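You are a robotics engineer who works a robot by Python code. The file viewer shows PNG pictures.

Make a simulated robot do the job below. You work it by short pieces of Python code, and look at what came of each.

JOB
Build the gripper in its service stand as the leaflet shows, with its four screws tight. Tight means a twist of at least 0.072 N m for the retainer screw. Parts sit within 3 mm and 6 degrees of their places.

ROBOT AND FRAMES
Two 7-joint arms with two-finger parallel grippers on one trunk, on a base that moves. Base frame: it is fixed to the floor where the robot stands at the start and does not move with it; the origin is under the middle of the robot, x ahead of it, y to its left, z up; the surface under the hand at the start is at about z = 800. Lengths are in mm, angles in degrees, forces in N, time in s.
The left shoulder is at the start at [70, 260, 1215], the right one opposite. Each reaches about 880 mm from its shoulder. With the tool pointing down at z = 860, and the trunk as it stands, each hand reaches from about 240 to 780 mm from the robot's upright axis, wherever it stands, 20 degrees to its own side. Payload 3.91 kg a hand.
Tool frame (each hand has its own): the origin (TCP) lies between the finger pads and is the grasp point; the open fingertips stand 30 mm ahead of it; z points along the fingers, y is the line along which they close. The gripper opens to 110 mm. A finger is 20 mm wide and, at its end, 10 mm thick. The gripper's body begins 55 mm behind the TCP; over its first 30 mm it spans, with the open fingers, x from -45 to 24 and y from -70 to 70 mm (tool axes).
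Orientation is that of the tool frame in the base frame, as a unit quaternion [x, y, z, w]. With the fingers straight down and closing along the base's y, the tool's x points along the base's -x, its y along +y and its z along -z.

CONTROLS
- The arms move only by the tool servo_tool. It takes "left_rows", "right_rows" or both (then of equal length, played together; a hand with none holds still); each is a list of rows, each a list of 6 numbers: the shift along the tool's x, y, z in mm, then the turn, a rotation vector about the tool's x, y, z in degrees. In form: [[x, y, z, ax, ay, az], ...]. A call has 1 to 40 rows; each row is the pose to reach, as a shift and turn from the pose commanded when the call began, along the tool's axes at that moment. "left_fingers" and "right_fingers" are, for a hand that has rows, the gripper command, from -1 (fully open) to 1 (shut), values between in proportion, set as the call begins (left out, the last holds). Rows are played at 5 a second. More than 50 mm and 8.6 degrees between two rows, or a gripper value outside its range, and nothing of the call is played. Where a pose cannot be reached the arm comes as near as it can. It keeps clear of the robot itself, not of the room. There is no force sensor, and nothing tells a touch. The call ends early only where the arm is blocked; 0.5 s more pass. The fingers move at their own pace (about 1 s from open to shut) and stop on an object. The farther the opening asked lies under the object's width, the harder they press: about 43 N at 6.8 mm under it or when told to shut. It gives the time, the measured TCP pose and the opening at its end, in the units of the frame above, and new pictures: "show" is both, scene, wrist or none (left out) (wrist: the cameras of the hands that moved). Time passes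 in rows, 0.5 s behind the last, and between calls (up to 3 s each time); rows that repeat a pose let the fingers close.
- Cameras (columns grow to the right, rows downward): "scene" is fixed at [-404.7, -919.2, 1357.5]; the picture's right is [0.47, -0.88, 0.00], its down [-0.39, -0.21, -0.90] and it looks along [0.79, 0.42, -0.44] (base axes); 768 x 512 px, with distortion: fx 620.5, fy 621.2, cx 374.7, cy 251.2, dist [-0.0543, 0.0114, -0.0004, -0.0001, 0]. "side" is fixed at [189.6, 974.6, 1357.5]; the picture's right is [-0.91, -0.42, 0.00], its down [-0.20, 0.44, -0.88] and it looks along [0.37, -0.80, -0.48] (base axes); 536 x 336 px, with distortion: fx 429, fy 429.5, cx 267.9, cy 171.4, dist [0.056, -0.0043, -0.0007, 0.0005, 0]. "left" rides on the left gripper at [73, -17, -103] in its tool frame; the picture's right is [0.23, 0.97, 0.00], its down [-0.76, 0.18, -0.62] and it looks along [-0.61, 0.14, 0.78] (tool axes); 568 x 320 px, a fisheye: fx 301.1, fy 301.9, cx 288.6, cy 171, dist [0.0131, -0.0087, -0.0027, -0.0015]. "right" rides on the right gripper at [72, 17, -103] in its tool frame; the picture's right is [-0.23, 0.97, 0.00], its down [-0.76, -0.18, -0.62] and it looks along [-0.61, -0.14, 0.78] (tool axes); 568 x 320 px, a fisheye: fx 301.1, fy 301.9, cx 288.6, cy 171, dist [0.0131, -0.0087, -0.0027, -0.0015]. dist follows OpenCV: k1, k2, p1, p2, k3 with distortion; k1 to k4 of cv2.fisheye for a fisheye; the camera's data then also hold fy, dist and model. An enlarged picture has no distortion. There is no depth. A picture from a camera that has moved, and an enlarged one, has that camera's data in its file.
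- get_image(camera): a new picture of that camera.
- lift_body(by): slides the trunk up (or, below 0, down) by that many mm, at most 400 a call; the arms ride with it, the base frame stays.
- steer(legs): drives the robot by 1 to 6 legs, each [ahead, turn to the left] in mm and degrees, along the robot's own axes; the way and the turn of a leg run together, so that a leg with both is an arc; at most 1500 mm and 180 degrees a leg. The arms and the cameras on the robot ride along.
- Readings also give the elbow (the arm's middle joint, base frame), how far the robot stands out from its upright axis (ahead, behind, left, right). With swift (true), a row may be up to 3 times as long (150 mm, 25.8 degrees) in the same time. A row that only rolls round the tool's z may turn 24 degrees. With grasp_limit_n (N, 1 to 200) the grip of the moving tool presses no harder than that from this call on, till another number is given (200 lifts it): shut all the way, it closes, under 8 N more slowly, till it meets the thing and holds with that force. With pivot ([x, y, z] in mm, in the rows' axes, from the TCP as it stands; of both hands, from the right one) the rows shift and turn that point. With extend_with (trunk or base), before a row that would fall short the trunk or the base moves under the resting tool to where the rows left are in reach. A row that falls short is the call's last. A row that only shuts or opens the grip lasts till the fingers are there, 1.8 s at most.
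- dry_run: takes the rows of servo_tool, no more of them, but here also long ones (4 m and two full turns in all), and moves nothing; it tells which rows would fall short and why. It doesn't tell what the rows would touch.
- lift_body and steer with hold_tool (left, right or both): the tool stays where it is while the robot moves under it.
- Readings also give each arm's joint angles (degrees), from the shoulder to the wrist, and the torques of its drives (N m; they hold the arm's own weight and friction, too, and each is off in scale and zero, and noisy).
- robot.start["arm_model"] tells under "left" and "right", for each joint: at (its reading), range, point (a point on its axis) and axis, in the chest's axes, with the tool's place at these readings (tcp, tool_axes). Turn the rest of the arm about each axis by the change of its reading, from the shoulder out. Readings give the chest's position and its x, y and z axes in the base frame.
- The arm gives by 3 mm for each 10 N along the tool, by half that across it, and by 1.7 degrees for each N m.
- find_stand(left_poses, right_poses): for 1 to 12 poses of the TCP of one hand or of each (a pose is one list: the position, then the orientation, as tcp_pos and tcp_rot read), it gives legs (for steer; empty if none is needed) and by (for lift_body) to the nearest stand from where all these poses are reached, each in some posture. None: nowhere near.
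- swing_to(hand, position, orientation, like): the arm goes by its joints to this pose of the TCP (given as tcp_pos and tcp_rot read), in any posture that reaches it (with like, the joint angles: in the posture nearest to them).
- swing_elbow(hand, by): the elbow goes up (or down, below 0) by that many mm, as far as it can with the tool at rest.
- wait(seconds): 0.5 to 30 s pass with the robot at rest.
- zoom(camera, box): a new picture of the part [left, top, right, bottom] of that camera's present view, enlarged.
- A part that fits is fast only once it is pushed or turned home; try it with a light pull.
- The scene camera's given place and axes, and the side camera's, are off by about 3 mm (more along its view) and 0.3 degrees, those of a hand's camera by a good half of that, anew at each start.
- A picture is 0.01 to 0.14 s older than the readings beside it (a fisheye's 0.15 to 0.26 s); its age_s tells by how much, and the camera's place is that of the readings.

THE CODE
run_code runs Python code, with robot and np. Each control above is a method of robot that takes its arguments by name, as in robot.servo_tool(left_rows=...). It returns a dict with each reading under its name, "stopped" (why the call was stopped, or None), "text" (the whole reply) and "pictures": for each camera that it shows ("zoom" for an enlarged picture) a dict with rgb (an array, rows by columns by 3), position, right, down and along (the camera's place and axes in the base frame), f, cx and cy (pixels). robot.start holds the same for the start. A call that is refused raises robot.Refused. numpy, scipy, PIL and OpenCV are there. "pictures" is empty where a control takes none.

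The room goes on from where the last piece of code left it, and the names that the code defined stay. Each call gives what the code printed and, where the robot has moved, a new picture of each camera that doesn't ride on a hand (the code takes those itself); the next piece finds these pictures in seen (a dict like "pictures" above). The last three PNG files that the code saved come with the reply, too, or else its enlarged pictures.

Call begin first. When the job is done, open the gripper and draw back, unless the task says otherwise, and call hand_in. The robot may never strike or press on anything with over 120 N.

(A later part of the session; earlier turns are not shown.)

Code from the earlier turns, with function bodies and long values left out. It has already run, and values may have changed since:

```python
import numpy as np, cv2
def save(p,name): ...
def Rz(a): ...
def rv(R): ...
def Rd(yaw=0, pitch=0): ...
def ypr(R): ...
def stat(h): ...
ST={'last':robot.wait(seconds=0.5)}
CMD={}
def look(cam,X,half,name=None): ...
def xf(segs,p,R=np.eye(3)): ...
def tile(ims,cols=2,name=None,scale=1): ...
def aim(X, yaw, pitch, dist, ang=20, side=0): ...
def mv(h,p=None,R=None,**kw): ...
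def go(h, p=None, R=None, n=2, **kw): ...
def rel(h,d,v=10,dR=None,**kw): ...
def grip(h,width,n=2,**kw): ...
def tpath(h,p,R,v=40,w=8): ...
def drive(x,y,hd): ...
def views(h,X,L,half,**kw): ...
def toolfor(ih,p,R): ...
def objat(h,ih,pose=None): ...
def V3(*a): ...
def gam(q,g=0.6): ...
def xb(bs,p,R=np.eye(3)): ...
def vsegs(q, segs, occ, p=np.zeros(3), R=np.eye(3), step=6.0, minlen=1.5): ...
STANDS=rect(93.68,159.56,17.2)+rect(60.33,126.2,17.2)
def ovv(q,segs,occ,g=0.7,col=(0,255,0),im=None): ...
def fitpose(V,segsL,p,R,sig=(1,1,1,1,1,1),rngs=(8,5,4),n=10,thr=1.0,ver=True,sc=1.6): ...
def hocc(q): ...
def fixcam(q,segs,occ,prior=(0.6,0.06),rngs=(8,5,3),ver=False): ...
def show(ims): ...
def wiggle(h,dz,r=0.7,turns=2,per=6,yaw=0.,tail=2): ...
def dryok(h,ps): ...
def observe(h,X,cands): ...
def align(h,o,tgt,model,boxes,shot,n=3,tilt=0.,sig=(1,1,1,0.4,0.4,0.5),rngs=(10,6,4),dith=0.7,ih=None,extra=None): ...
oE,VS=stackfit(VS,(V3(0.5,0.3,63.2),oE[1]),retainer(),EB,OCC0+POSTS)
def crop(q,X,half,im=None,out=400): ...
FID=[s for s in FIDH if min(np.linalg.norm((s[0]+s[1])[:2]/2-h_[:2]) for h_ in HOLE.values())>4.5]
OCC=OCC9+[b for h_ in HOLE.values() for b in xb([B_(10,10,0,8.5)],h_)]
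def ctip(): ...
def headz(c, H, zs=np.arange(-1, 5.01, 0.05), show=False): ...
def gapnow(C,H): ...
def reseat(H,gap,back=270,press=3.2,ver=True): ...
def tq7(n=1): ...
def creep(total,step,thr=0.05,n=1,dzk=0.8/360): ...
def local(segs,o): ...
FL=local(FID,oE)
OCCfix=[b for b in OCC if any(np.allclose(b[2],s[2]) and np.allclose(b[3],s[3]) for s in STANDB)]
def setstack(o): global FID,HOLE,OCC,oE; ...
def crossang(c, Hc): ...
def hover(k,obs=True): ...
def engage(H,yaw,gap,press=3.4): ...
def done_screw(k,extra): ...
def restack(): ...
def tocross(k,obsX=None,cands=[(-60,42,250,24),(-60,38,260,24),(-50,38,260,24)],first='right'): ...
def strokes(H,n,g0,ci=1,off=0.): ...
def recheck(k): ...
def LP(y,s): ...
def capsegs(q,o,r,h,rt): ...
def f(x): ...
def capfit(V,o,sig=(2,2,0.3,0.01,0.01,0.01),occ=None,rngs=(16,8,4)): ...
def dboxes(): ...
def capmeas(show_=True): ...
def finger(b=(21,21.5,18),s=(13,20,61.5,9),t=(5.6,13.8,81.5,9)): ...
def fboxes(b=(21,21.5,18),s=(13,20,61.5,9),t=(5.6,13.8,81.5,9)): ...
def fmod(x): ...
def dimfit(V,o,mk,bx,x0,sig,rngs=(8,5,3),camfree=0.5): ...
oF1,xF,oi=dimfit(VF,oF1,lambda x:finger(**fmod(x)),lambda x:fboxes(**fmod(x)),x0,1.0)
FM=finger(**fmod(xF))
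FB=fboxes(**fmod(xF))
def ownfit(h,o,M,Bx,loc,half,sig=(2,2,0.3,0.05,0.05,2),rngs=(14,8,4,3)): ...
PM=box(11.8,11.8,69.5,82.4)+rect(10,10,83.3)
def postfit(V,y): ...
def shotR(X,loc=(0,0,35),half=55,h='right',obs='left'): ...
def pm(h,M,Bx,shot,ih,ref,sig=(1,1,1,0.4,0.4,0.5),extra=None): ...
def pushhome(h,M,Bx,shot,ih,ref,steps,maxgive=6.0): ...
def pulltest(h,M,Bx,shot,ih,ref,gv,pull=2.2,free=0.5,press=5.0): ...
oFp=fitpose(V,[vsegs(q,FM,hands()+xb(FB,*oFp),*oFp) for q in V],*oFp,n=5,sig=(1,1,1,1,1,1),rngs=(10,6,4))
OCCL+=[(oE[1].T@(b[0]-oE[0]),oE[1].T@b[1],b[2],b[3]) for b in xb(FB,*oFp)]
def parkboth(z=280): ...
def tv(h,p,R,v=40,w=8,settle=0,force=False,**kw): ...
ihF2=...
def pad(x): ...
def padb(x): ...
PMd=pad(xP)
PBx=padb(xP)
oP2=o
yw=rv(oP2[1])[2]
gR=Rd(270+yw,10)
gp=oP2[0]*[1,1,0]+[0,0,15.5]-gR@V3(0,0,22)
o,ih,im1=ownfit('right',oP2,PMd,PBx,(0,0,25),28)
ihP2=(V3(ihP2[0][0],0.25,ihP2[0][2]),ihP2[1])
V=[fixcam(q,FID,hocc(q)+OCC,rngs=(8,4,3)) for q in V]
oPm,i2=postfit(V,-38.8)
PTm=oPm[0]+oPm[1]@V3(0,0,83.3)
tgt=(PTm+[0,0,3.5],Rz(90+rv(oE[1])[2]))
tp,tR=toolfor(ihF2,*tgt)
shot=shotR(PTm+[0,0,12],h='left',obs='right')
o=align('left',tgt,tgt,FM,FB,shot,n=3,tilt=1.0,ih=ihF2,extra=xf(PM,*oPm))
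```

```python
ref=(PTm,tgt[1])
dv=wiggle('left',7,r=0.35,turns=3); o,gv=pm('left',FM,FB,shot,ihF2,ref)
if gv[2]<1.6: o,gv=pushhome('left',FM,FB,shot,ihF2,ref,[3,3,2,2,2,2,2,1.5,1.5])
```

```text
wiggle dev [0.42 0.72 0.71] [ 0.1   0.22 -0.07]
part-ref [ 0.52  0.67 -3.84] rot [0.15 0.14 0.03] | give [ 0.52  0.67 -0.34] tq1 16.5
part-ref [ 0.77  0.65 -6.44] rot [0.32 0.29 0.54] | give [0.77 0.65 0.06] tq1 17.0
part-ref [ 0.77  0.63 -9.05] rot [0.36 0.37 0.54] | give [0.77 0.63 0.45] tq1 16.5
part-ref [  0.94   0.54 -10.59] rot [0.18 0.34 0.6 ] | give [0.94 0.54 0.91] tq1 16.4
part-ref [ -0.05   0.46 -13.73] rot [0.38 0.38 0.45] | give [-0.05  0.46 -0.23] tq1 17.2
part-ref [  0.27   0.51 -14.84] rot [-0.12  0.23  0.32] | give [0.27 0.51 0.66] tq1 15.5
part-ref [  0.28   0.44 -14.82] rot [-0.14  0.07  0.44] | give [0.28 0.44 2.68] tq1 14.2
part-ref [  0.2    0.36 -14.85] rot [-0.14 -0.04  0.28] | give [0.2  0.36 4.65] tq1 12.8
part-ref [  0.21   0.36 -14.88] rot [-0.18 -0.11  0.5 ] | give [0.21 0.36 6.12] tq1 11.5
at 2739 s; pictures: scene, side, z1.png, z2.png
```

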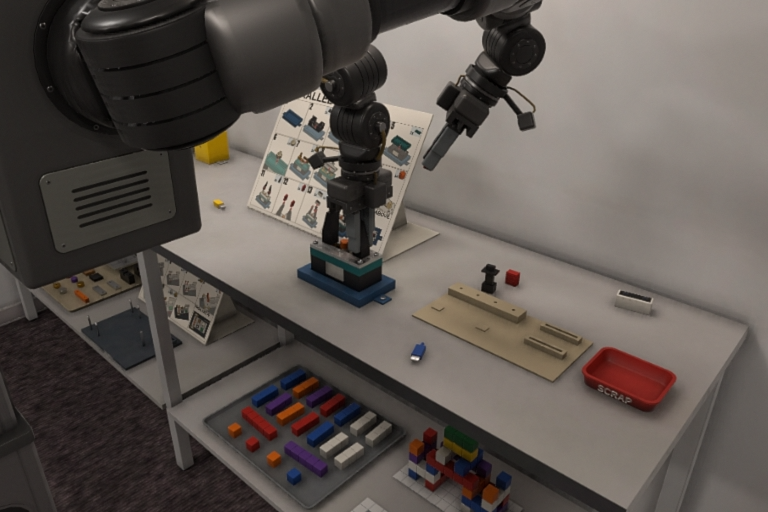

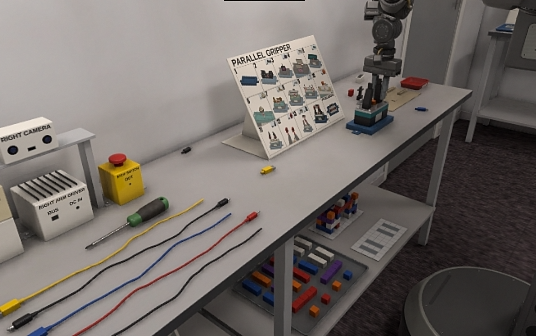

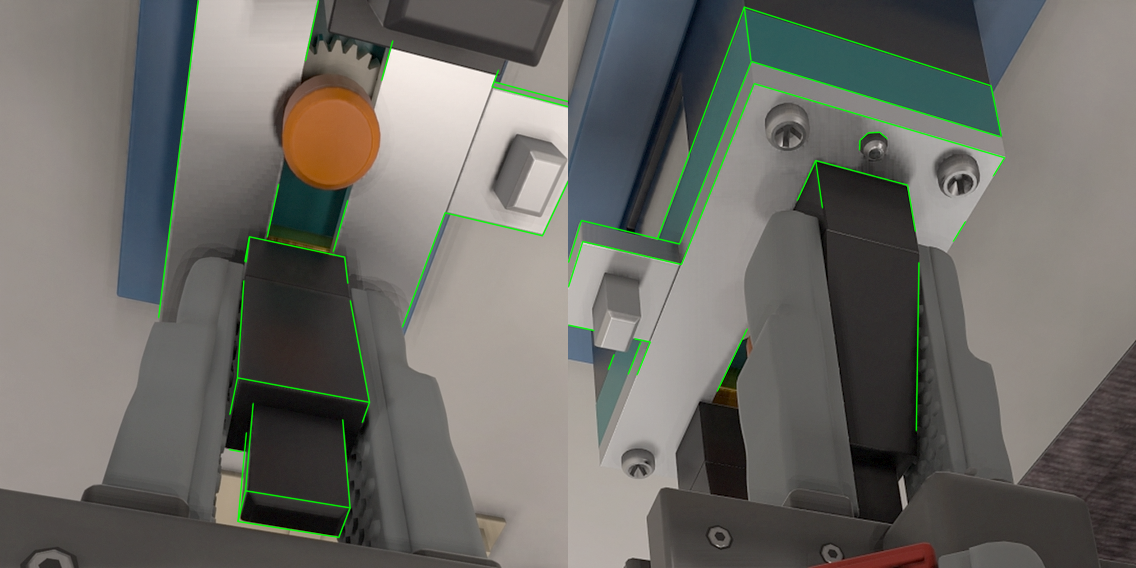

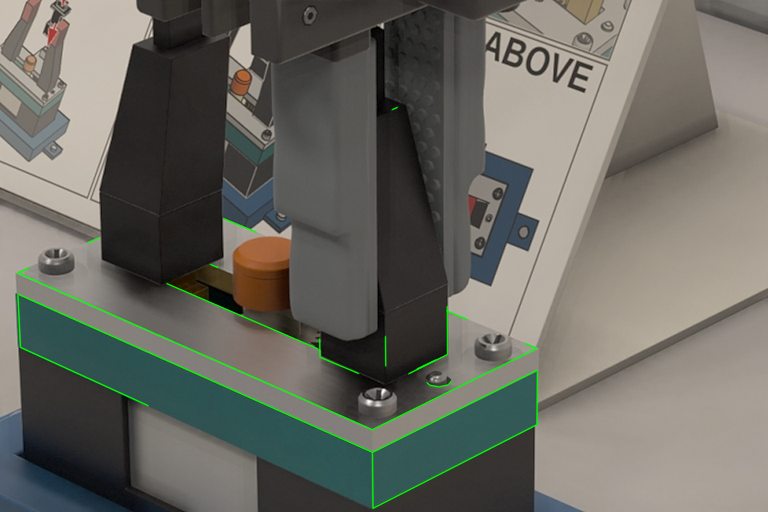

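```python
rise,o=pulltest('left',FM,FB,shot,ihF2,ref,gv,free=0.2)
if rise<0.8:
    grip('left',34,5); rel('left',(0,0,20),v=5); rel('left',(0,0,90),v=15); oFm=o
    tv('left',V3(-60,110,250),Rd(-75,10),width=110)
    observe('left',V3(0,0,120),[(-60,38,330,20),(-55,35,340,20)])
    V=[look('left',V3(0,0,105),70),look('right',V3(0,-10,100),70),look('scene',V3(0,0,105),70)]
    oc=OCC+xb(FB,*oFm); V=[fixcam(q,FID,hocc(q)+oc,rngs=(14,8,4,3)) for q in V]
    def ffit(V,o,oc): return fitpose(V,[vsegs(q,FM,hocc(q)+oc,*o) for q in V],*o,n=5,sig=(1,1,1,1,1,1),rngs=(10,6,4))
    oFm=ffit(V,oFm,oc); oFp=ffit(V,oFp,oc); print(oFm[0]-oE[0],rv(oFm[1]@Rz(-90)),oFp[0]-oE[0],rv(oFp[1]@Rz(90)))
    show([ovv(q,xf(FM,*oFm)+xf(FM,*oFp),hocc(q)+xb(FB,*oFm)+xb(FB,*oFp),0.7) for q in V])
```

```text
part-ref [  0.14   0.51 -14.79] rot [-0.15  0.16  0.26] | give [0.14 0.51 0.29] tq1 15.9
part-ref [  0.03   0.65 -14.78] rot [-0.17  0.31  0.32] | give [ 0.03  0.65 -1.9 ] tq1 17.2
PULL: part rose 0.01 of 2.2
part-ref [  0.02   0.52 -14.76] rot [-0.    0.04  0.37] | give [0.02 0.52 5.31] tq1 12.8
observer (-60, 38, 330, 20) [-79.85 138.31 258.04]
fit d [ 0.13  0.01 -0.09  0.01 -0.28 -0.09] n 315 med 0.47 inl 0.83
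fit d [ 0.04  0.51  0.1  -0.03  0.05 -0.26] n 277 med 0.56 inl 0.75
[ -0.59 -38.01   6.8 ] [ 0.01 -0.24  0.18] [ 0.28 39.46  6.82] [-0.06  0.39  0.  ]
at 2753 s; pictures: scene, side, z1.png, z2.png
```

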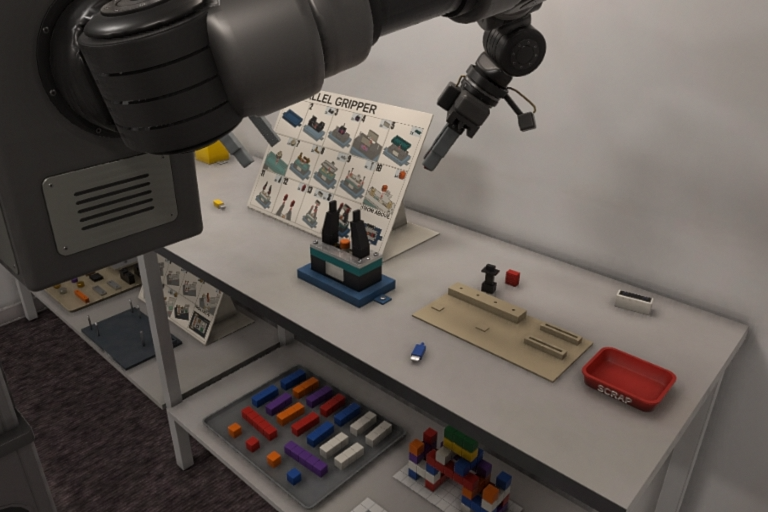

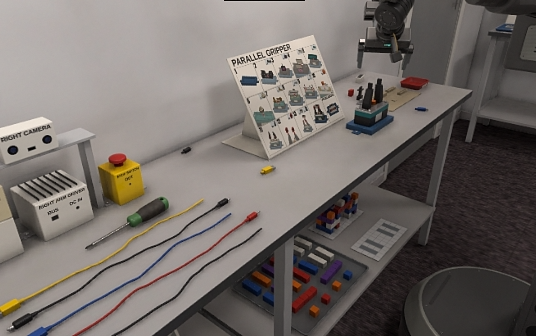

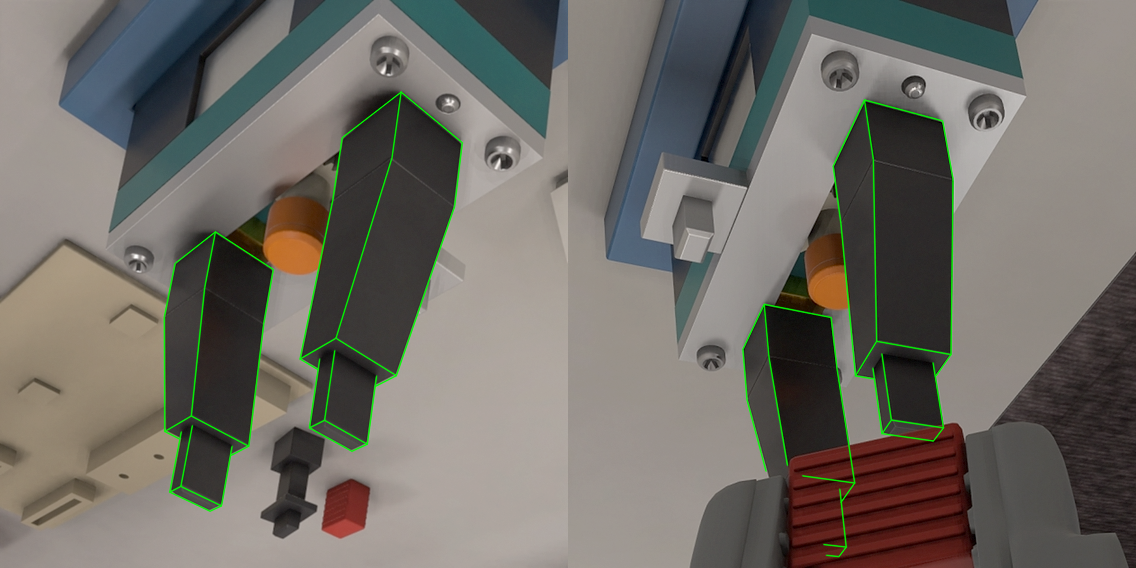

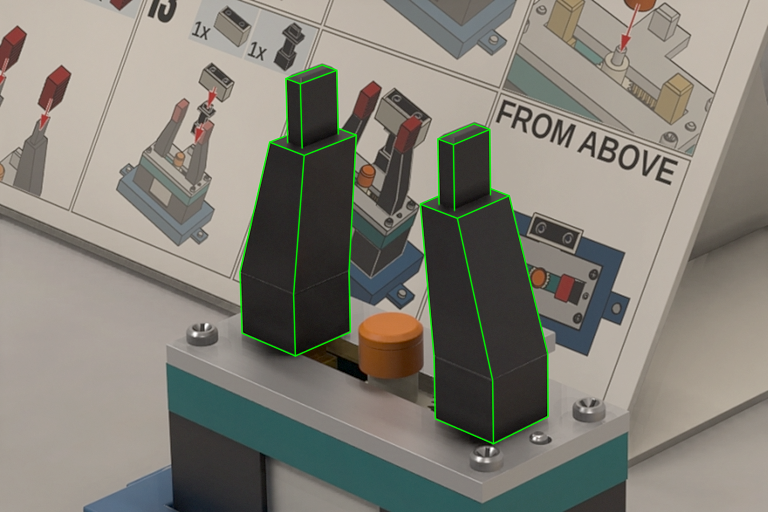

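```python
FIDS=FID; OCCS=[b for b in OCC if (b[0]+b[1]@b[3])[2]<88 and (b[0]+b[1]@b[2])[2]<88]; print(len(OCC),len(OCCS))
OCCS=OCCfix+xb([l for l in OCCL[:-len(FB)]],*oE)
def setfid():
    global FID,OCC
    FID=xf(FL,*oE)+xf(FM,*oFm)+xf(FM,*oFp); OCC=OCCfix+xb(OCCL[:-len(FB)],*oE)+xb(FB,*oFm)+xb(FB,*oFp)+EXTRA
EXTRA=[]; setfid()
def padtarget(oF,ih,yaw=90):
    T=oF[0]+oF[1]@V3(xF[6],0,xF[9]); c=[]
    for a in(90,-90):
        R=oF[1]@Rz(a); tp,tR=toolfor(ih,T,R); c.append((abs((ypr(tR)[0]-yaw+180)%360-180),a))
    return T,oF[1]@Rz(min(c)[1])
TT,RT=padtarget(oFm,ihP2); tgt=(TT+[0,0,3.5],RT); tp,tR=toolfor(ihP2,*tgt); print(TT,tp,ypr(tR))
observe('left',TT,[(-55,42,320,20),(-55,38,330,20)])
tv('right',tp+[0,-10,60],tR); go('right',tp+[0,0,7],tR,n=2,v=8); mv('right',tp,tR,v=2,free=False)
shot=shotR(TT-[0,0,10],loc=(0,0,42),half=45)
o=align('right',tgt,tgt,PMd,PBx,shot,n=3,tilt=1.0,ih=ihP2,sig=(1,1,1,0.6,0.6,0.6))
```

```text
50 40
[ -0.13 -29.57 150.31] [  0.11 -33.61 190.3 ] [90.36 10.73 -0.05]
Traceback (most recent call last):
  File "code228", line 13, in <module>
    observe('left',TT,[(-55,42,320,20),(-55,38,330,20)])
    ~~~~~~~^^^^^^^^^^^^^^^^^^^^^^^^^^^^^^^^^^^^^^^^^^^^^
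RuntimeError: no observer pose
at 2753 s; pictures: none, as the robot has not moved
```

```python
for a in [(-55,42,320,20),(-65,42,320,20),(-75,42,320,20),(-90,42,320,20),(-110,40,320,20),(-65,35,300,24),(-75,45,290,24),(-120,40,300,22)]:
    p,R=aim(TT,*a); m7,mm,em,q,ps=tpath('left',p,R); print(a,p.round(),round(m7),round(mm),round(em,1),q.round(),dryok('left',ps)[0])
```

```text
(-55, 42, 320, 20) [-92. 102. 272.] 45 0 0.0 [ 102.   42. -106.  144.  -46.  -29.  127.] True
(-65, 42, 320, 20) [-68. 116. 272.] 66 9 0.0 [ 100.   48. -104.  135.  -41.  -15.  106.] True
(-75, 42, 320, 20) [-42. 125. 272.] 71 12 0.0 [  99.   50. -103.  126.  -40.   -0.   91.] True
(-90, 42, 320, 20) [ -0. 131. 272.] 71 12 0.0 [  99.   45. -104.  109.  -41.   19.   72.] True
(-110, 40, 320, 20) [ 53. 117. 278.] 70 12 0.0 [ 102.   31. -111.   84.  -48.   43.   48.] True
(-65, 35, 300, 24) [-59.  96. 262.] 59 9 0.0 [ 102.   40. -105.  131.  -47.  -13.  113.] True
(-75, 45, 290, 24) [-38. 112. 232.] 70 10 0.0 [  91.   49. -104.  123.  -34.   -4.   85.] True
(-120, 40, 300, 22) [ 72.  95. 259.] 70 12 0.0 [ 102.   20. -117.   71.  -48.   54.   36.] True
at 2753 s; pictures: scene, side
```

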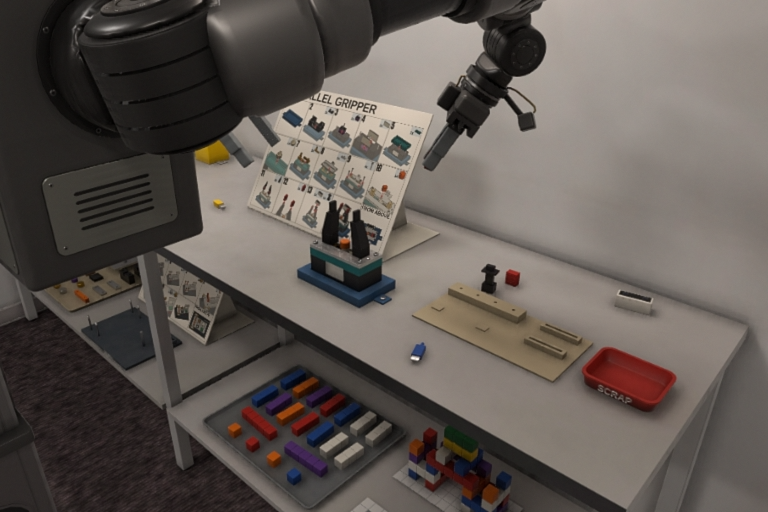

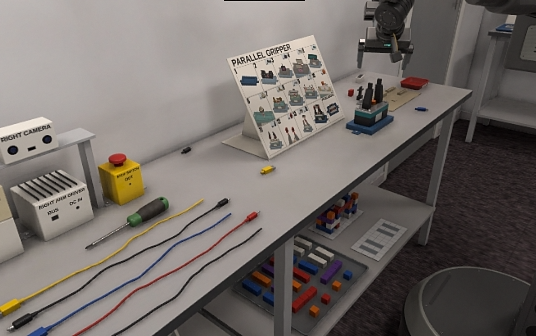

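```python
observe('left',TT,[(-72,42,310,20)])
tv('right',tp+[0,-10,60],tR); go('right',tp+[0,0,7],tR,n=2,v=8); mv('right',tp,tR,v=2,free=False)
shot=shotR(TT-[0,0,15],loc=(0,0,42),half=50)
o=align('right',tgt,tgt,PMd,PBx,shot,n=3,tilt=1.0,ih=ihP2,sig=(1,1,1,0.6,0.6,0.6))
```

```text
observer (-72, 42, 310, 20) [-46.88 114.32 267.48]
pose [  0.72 -31.12 153.6 ] [  0.3    0.04 179.82] fit moved [-0.27 -0.79  0.76]
pose [  0.45 -30.08 154.29] [ -0.69  -0.42 179.89] fit moved [-0.15 -1.06  1.24]
pose [ -0.15 -29.04 155.12] [   0.49    0.27 -179.42] fit moved [-0.28 -0.74  0.87]
ALIGN scatter [0.33 0.23 0.1 ] tilt left [ 0.  0. -0.]
at 2765 s; pictures: scene, side, z1.png, z2.png
```

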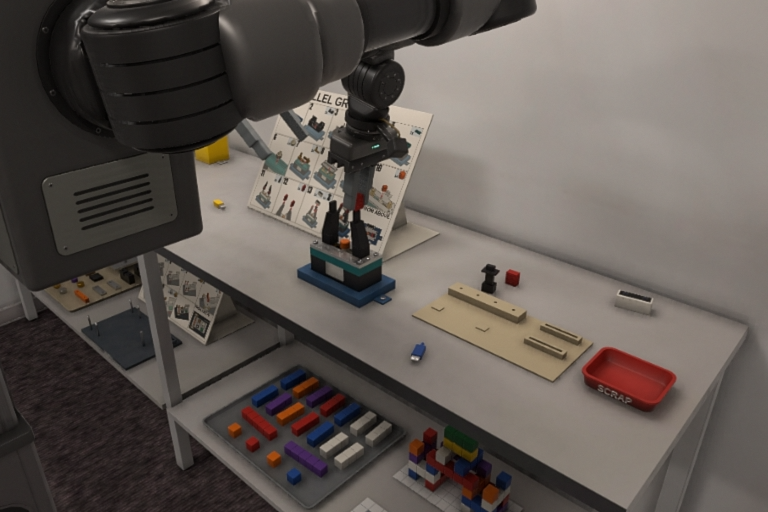

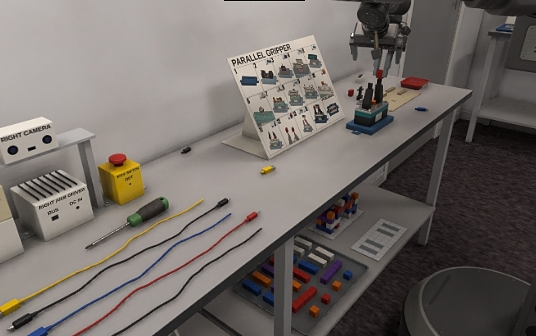

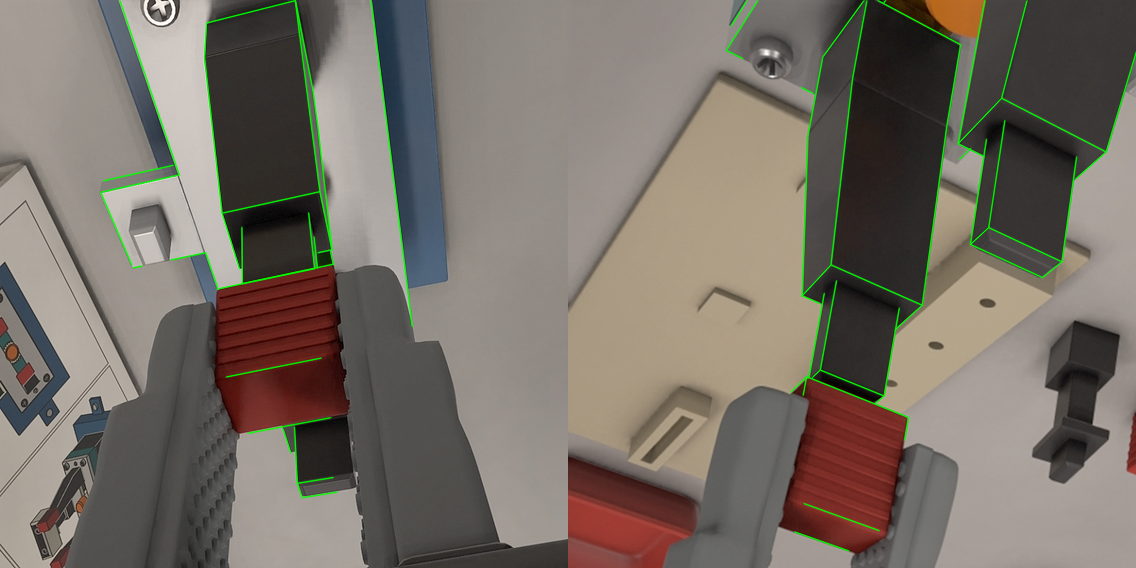

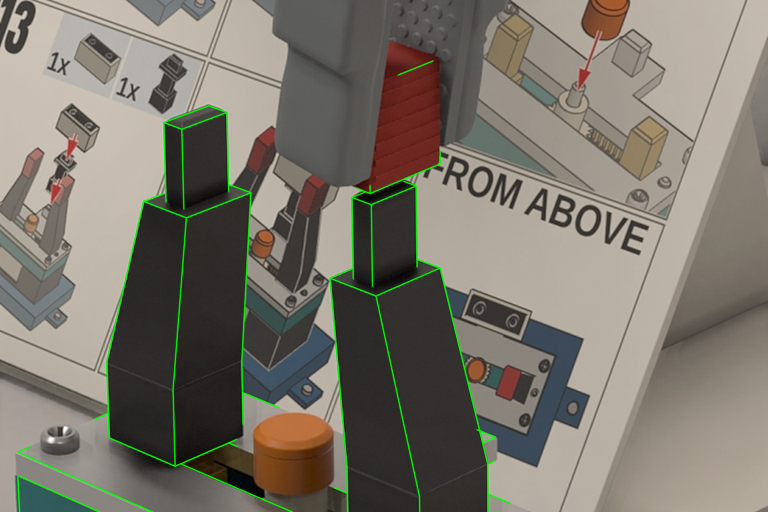

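```python
ref=(TT,RT); o,gv=pm('right',PMd,PBx,shot,ihP2,ref)
dv=wiggle('right',7,r=0.35,turns=3); o,gv=pm('right',PMd,PBx,shot,ihP2,ref)
if gv[2]<1.6: o,gv=pushhome('right',PMd,PBx,shot,ihP2,ref,[3,3,3,2,2,2,2,2,1.5,1.5],maxgive=5.0)
```

```text
part-ref [0.15 0.59 3.57] rot [ 0.13 -0.25  0.58] | give [0.15 0.59 0.07] tq1 23.1
wiggle dev [ 2.12 -0.05 -0.14] [ 0.17 -0.06  0.34]
part-ref [ 0.38  0.7  -3.01] rot [-0.13 -0.32  0.45] | give [0.38 0.7  0.49] tq1 23.0
fixcam left [-0.02  2.64  0.48  0.18 -0.03 -0.32] 0.73 72
part-ref [ 0.55  0.74 -6.12] rot [-0.17 -0.33  0.48] | give [0.55 0.74 0.38] tq1 23.0
part-ref [ 0.18  0.13 -9.42] rot [-0.04 -0.21  0.63] | give [0.18 0.13 0.08] tq1 23.1
part-ref [  0.43   0.51 -12.19] rot [ 0.06 -0.3   0.64] | give [0.43 0.51 0.31] tq1 22.9
fixcam left [ 0.03  2.52  0.49  0.17  0.03 -0.26] 0.63 71
part-ref [  0.47   0.65 -14.68] rot [ 0.14 -0.24  0.43] | give [ 0.47  0.65 -0.18] tq1 23.1
part-ref [ -0.04   0.44 -15.98] rot [-0.13 -0.27  0.67] | give [-0.04  0.44  0.52] tq1 22.5
part-ref [  0.33   0.63 -18.44] rot [ 0.19 -0.22  0.52] | give [0.33 0.63 0.06] tq1 22.7
part-ref [  0.32   0.68 -18.49] rot [ 0.16 -0.21  0.55] | give [0.32 0.68 2.01] tq1 20.9
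part-ref [  0.26   0.7  -18.53] rot [ 0.11 -0.29  0.64] | give [0.26 0.7  3.97] tq1 19.0
part-ref [  0.21   0.79 -18.53] rot [ 0.16 -0.31  0.5 ] | give [0.21 0.79 5.47] tq1 17.9
at 2782 s; pictures: scene, side, z1.png, z2.png
```

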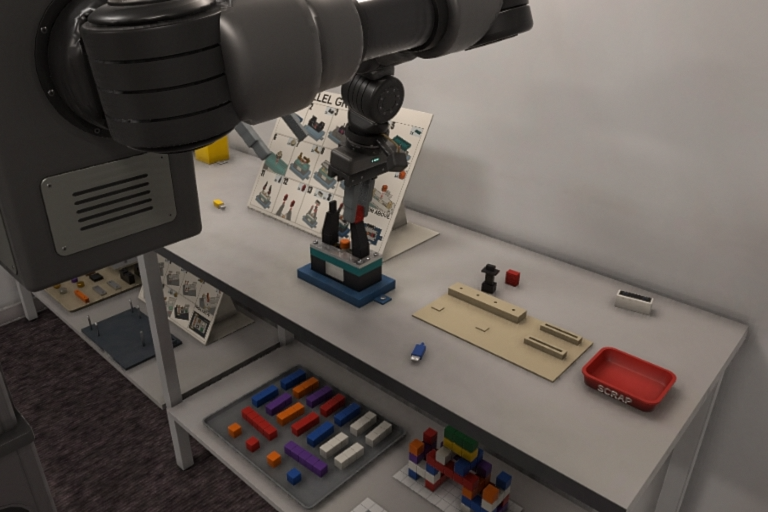

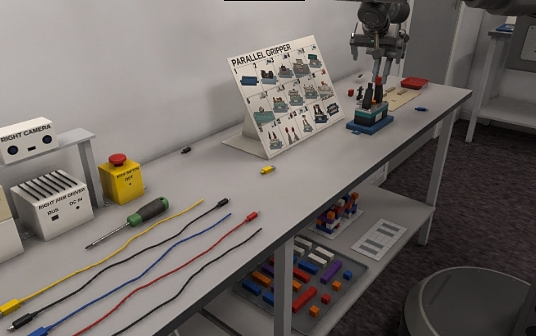

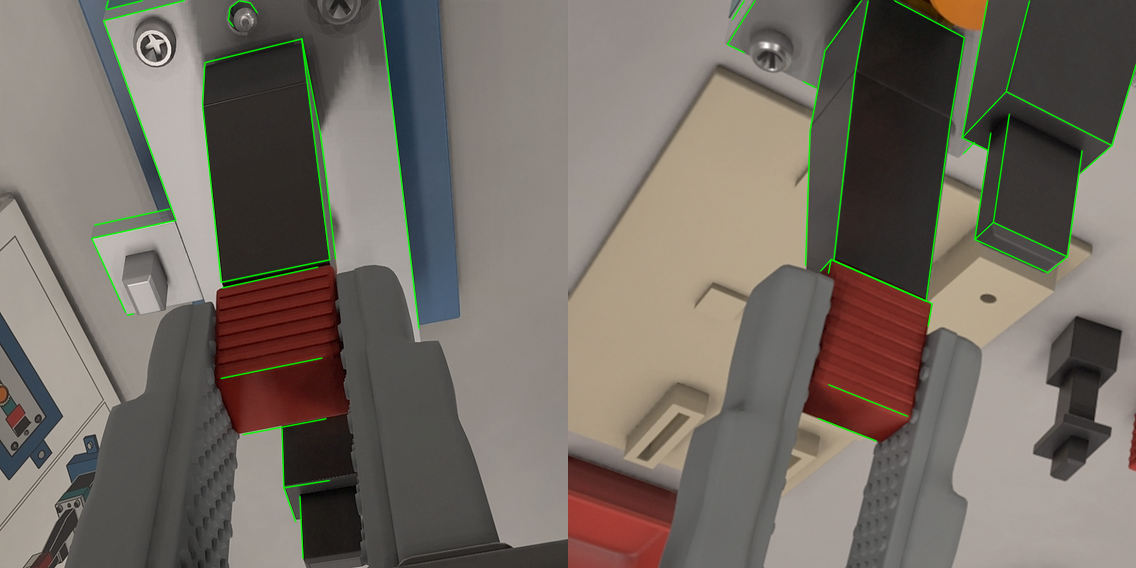

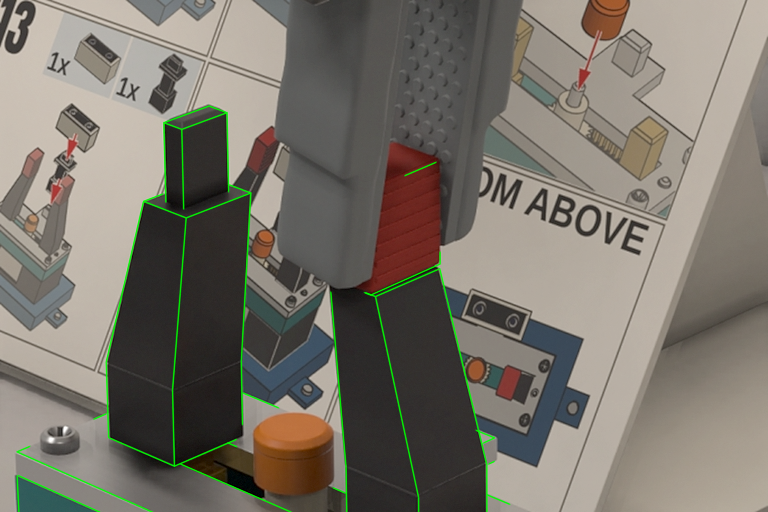

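```python
rise,o=pulltest('right',PMd,PBx,shot,ihP2,ref,gv,free=0.2)
if rise<0.8:
    oPadm=o; grip('right',36,5); rel('right',(0,-2,15),v=5); rel('right',(0,-10,60),v=15)
    EXTRA=xb(PBx,*oPadm); setfid()
    tv('right',V3(90,-170,270),Rd(90),width=110)
    XP=V3(178,-213,20)
    VP=views('right',XP,[(30,25,300,22),(90,22,300,22),(140,10,300,22)],55); tile([gam(q,0.6) for q in VP],3,'z1.png')
    s2=look('scene',XP,60); save(gam(s2,0.6),'z2.png')
```

```text
fixcam left [-0.    2.89 -0.    0.07  0.11 -0.24] 0.56 66
part-ref [  0.46   0.69 -18.34] rot [-0.02 -0.22  0.86] | give [0.46 0.69 0.39] tq1 22.6
fixcam left [-0.15  3.11  0.02  0.05  0.07 -0.25] 0.62 68
part-ref [ -0.24   0.23 -16.37] rot [ 0.07 -0.29  0.52] | give [-0.24  0.23  0.16] tq1 22.7
PULL: part rose 1.97 of 2.2
part-ref [  0.02   0.6  -18.36] rot [-0.05 -0.32  0.67] | give [0.02 0.6  5.37] tq1 18.0
at 2788 s; pictures: scene, side, z1.png, z2.png
```

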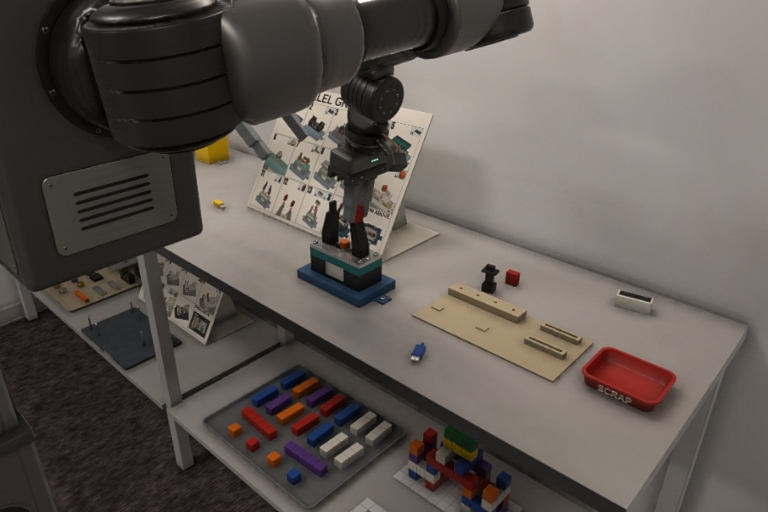

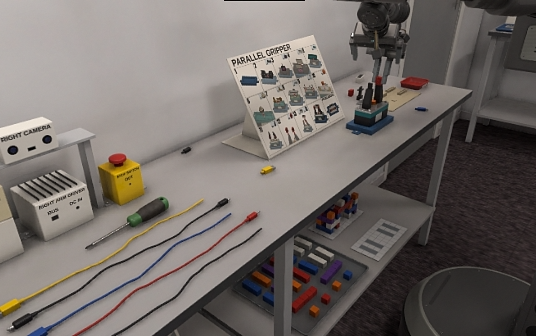

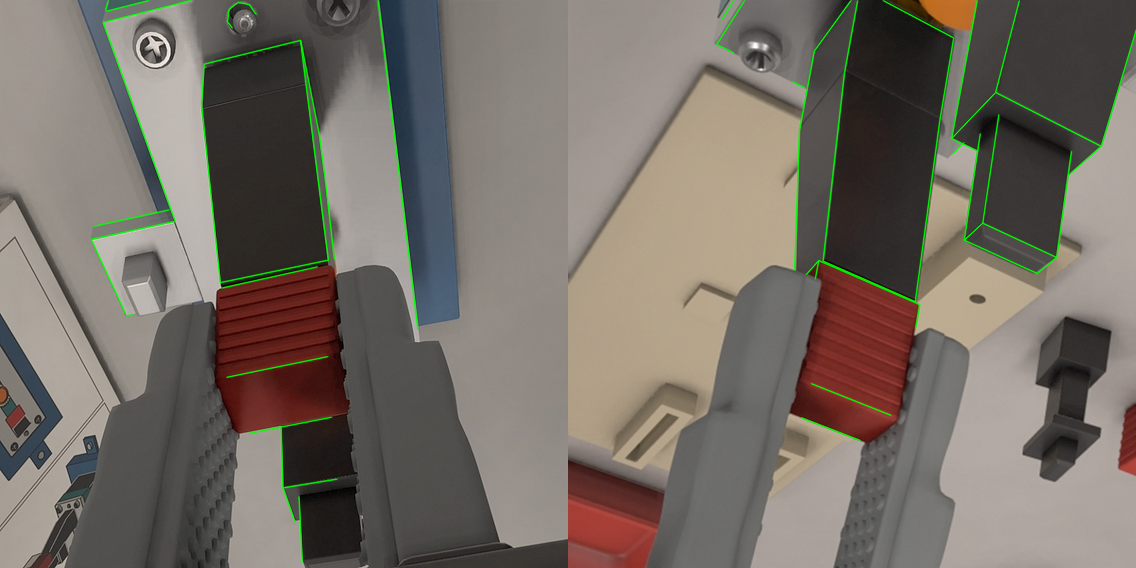

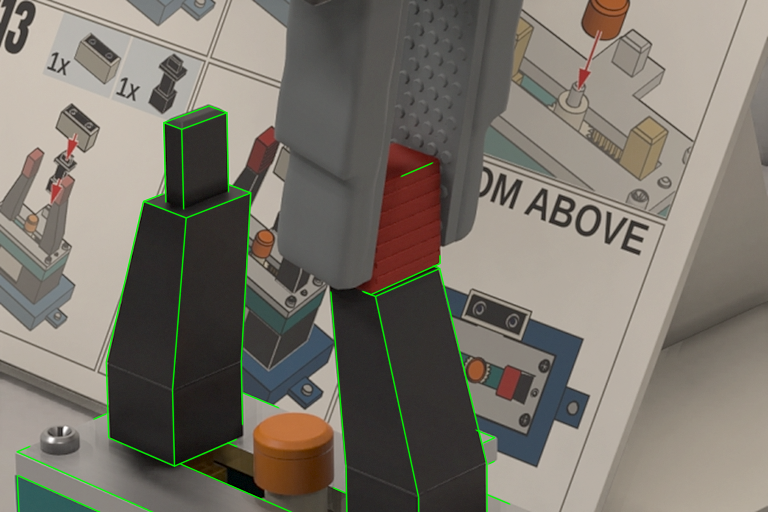

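```python
o,gv=pushhome('right',PMd,PBx,shot,ihP2,ref,[5,2,2,2],maxgive=11.0)
```

```text
part-ref [ -0.06   0.92 -18.28] rot [-0.08 -0.29  0.59] | give [-0.06  0.92  5.95] tq1 17.1
fixcam left [-0.01  2.65  0.52  0.03  0.09 -0.28] 0.7 66
part-ref [ -0.05   1.03 -18.24] rot [ 0.03 -0.33  0.58] | give [-0.05  1.03  7.99] tq1 15.2
fixcam left [-0.05  3.1   0.09  0.05  0.07 -0.26] 0.81 66
part-ref [  0.07   1.05 -18.27] rot [ 0.11 -0.46  0.59] | give [0.07 1.05 9.96] tq1 13.7
fixcam left [-0.28  3.13  0.36  0.08  0.05 -0.26] 0.69 66
part-ref [  0.04   1.08 -18.29] rot [ 0.19 -0.54  0.62] | give [ 0.04  1.08 11.94] tq1 12.6
at 2794 s; pictures: scene, side, z1.png, z2.png
```

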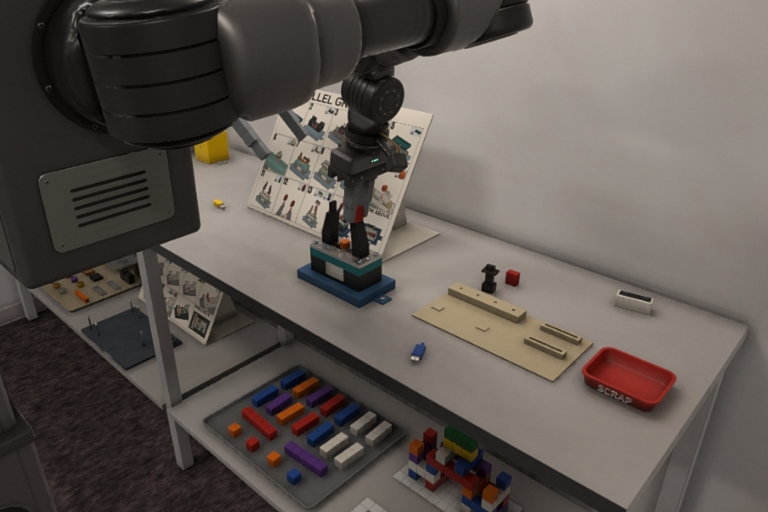

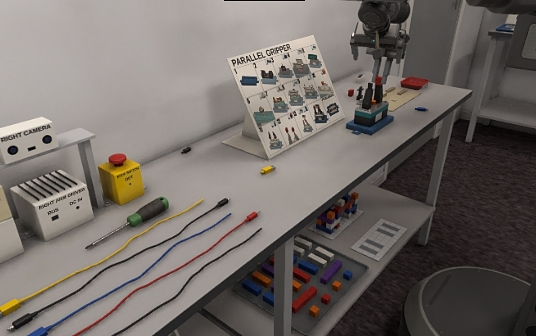

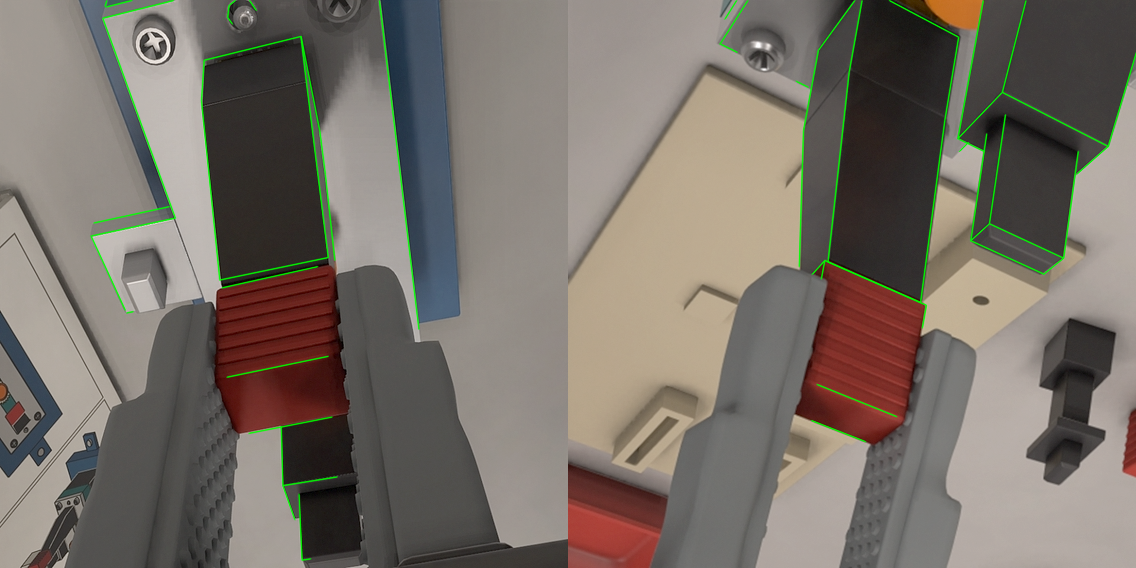

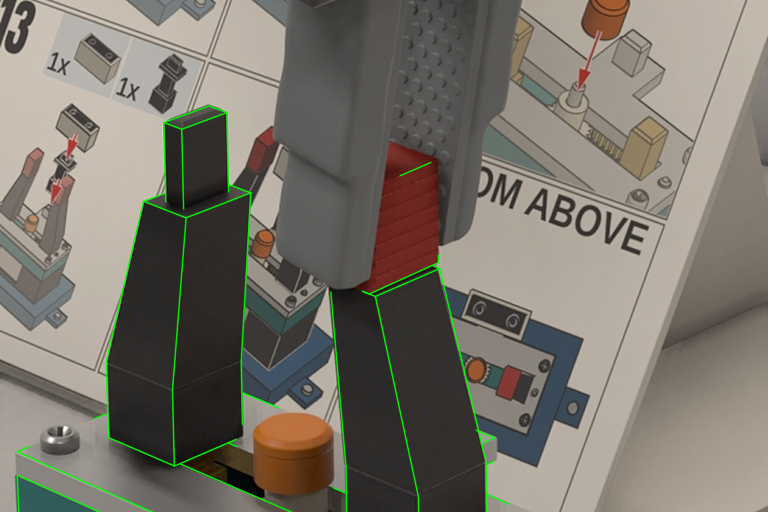

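```python
rel('right',(0,0,gv[2]-0.2),v=2); o0,g=pm('right',PMd,PBx,shot,ihP2,ref)
rel('right',(0,0,1.2),v=1); o1,g=pm('right',PMd,PBx,shot,ihP2,ref)
rel('right',(0,0,1.2),v=1); o1,g=pm('right',PMd,PBx,shot,ihP2,ref)
s=look('scene',TT-[0,0,18],20); l=look('left',TT-[0,0,18],20); tile([gam(s,0.5),gam(l,0.5)],2,'z3.png')
```

```text
fixcam left [ 0.1   3.15  0.29  0.09  0.15 -0.3 ] 0.87 67
part-ref [  0.36   0.8  -18.03] rot [-0.08 -0.23  0.63] | give [0.36 0.8  0.46] tq1 22.6
fixcam left [ 0.13  3.29  0.32  0.08  0.14 -0.33] 0.87 67
part-ref [  0.32   1.02 -17.11] rot [-0.14 -0.27  0.6 ] | give [0.32 1.02 0.18] tq1 22.9
fixcam left [ 0.05  3.01  0.4   0.18  0.08 -0.36] 0.55 68
part-ref [  0.34  -0.02 -16.28] rot [-0.31 -0.31  0.77] | give [ 0.34 -0.02 -0.19] tq1 22.9
at 2798 s; pictures: scene, side, z1.png, z2.png, z3.png
```

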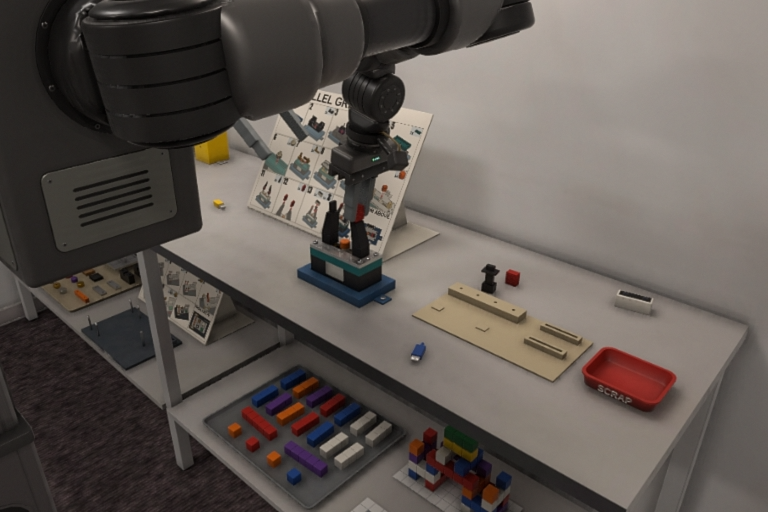

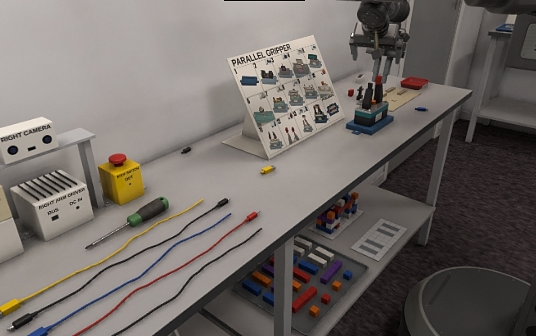

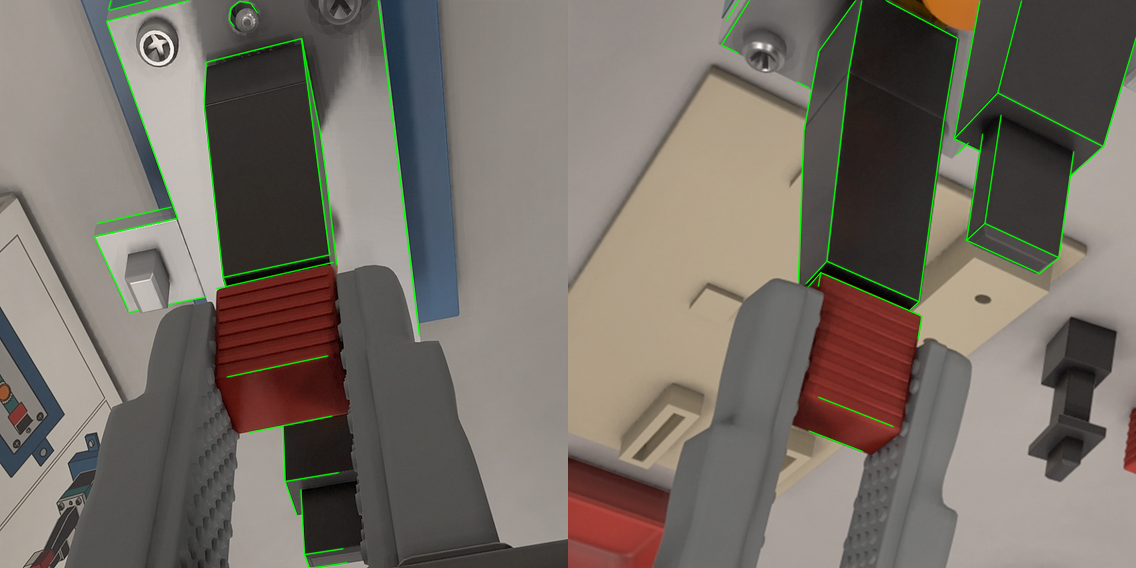

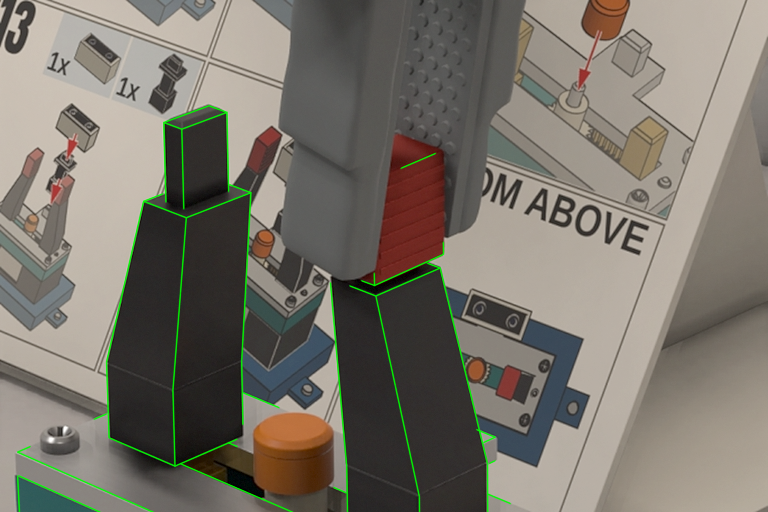

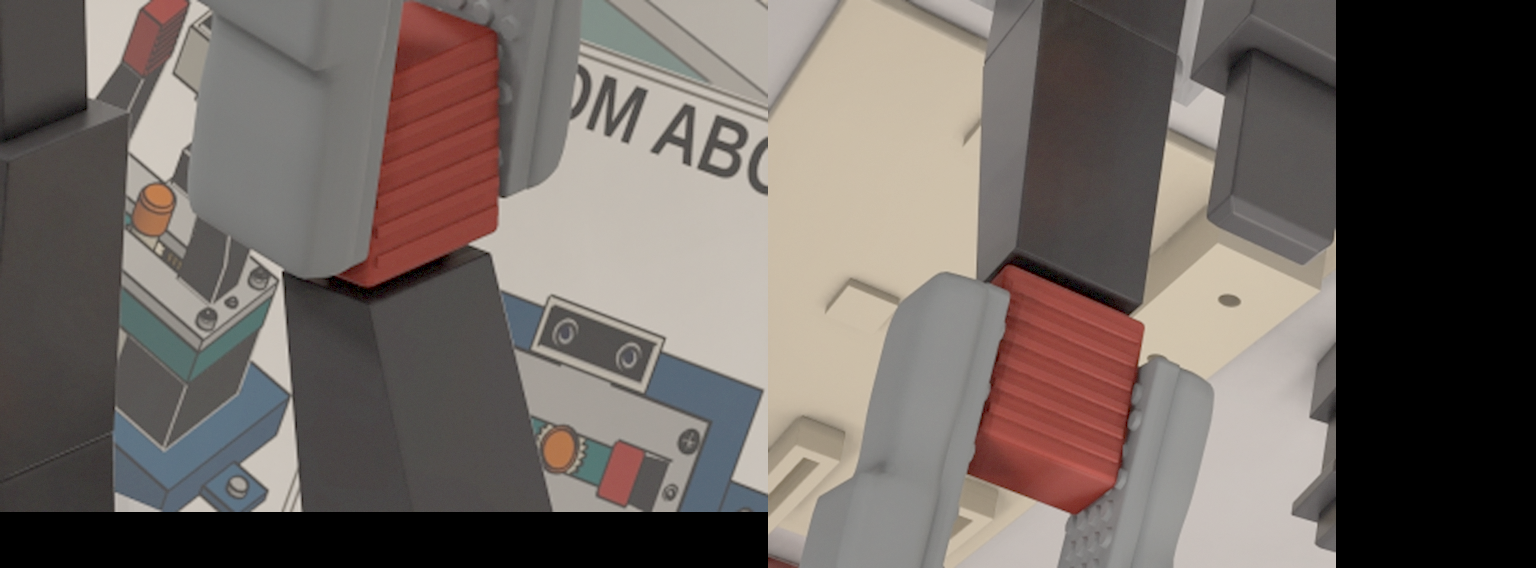

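```python
p,R=CMD['right']; oc=objat('right',ST['ihc'],CMD['right']); dR=Rz(-0.6)
mv('right',oc[0]+[-0.2,-0.6,0]+dR@(p-oc[0]),dR@R,v=1,free=False); o,g=pm('right',PMd,PBx,shot,ihP2,ref)
rel('right',(0,0,-3),v=1); o,g=pm('right',PMd,PBx,shot,ihP2,ref)
wiggle('right',3,r=0.8,turns=3,yaw=1.0); o,g=pm('right',PMd,PBx,shot,ihP2,ref)
s=look('scene',TT-[0,0,18],20); l=look('left',TT-[0,0,18],20); tile([crop(s,TT-[0,0,18],14,im=gam(s,0.45),out=600),crop(l,TT-[0,0,18],14,im=gam(l,0.45),out=600)],2,'z3.png')
rel('right',(0,0,g[2]-0.2),v=2); o0,g=pm('right',PMd,PBx,shot,ihP2,ref)
rel('right',(0,0,2),v=1); o1,g=pm('right',PMd,PBx,shot,ihP2,ref)
```

```text
part-ref [  0.07  -0.25 -16.47] rot [ 0.08 -0.26  0.02] | give [ 0.27  0.35 -0.38] tq1 22.6
part-ref [  0.1   -0.26 -18.43] rot [ 0.24 -0.24 -0.03] | give [0.3  0.34 0.66] tq1 21.6
wiggle dev [ 2.19 -0.84  2.95] [ 0.13 -0.19 -0.38]
part-ref [  0.61   0.19 -18.95] rot [ 0.24 -0.25 -0.6 ] | give [0.81 0.79 3.15] tq1 19.7
part-ref [  0.68   0.11 -18.75] rot [ 0.29 -0.07 -0.67] | give [0.88 0.71 0.4 ] tq1 22.8
part-ref [  0.31  -0.02 -16.62] rot [-0.24 -0.06 -0.43] | give [0.51 0.58 0.53] tq1 23.1
at 2809 s; pictures: scene, side, z3.png, z1.png, z2.png
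```

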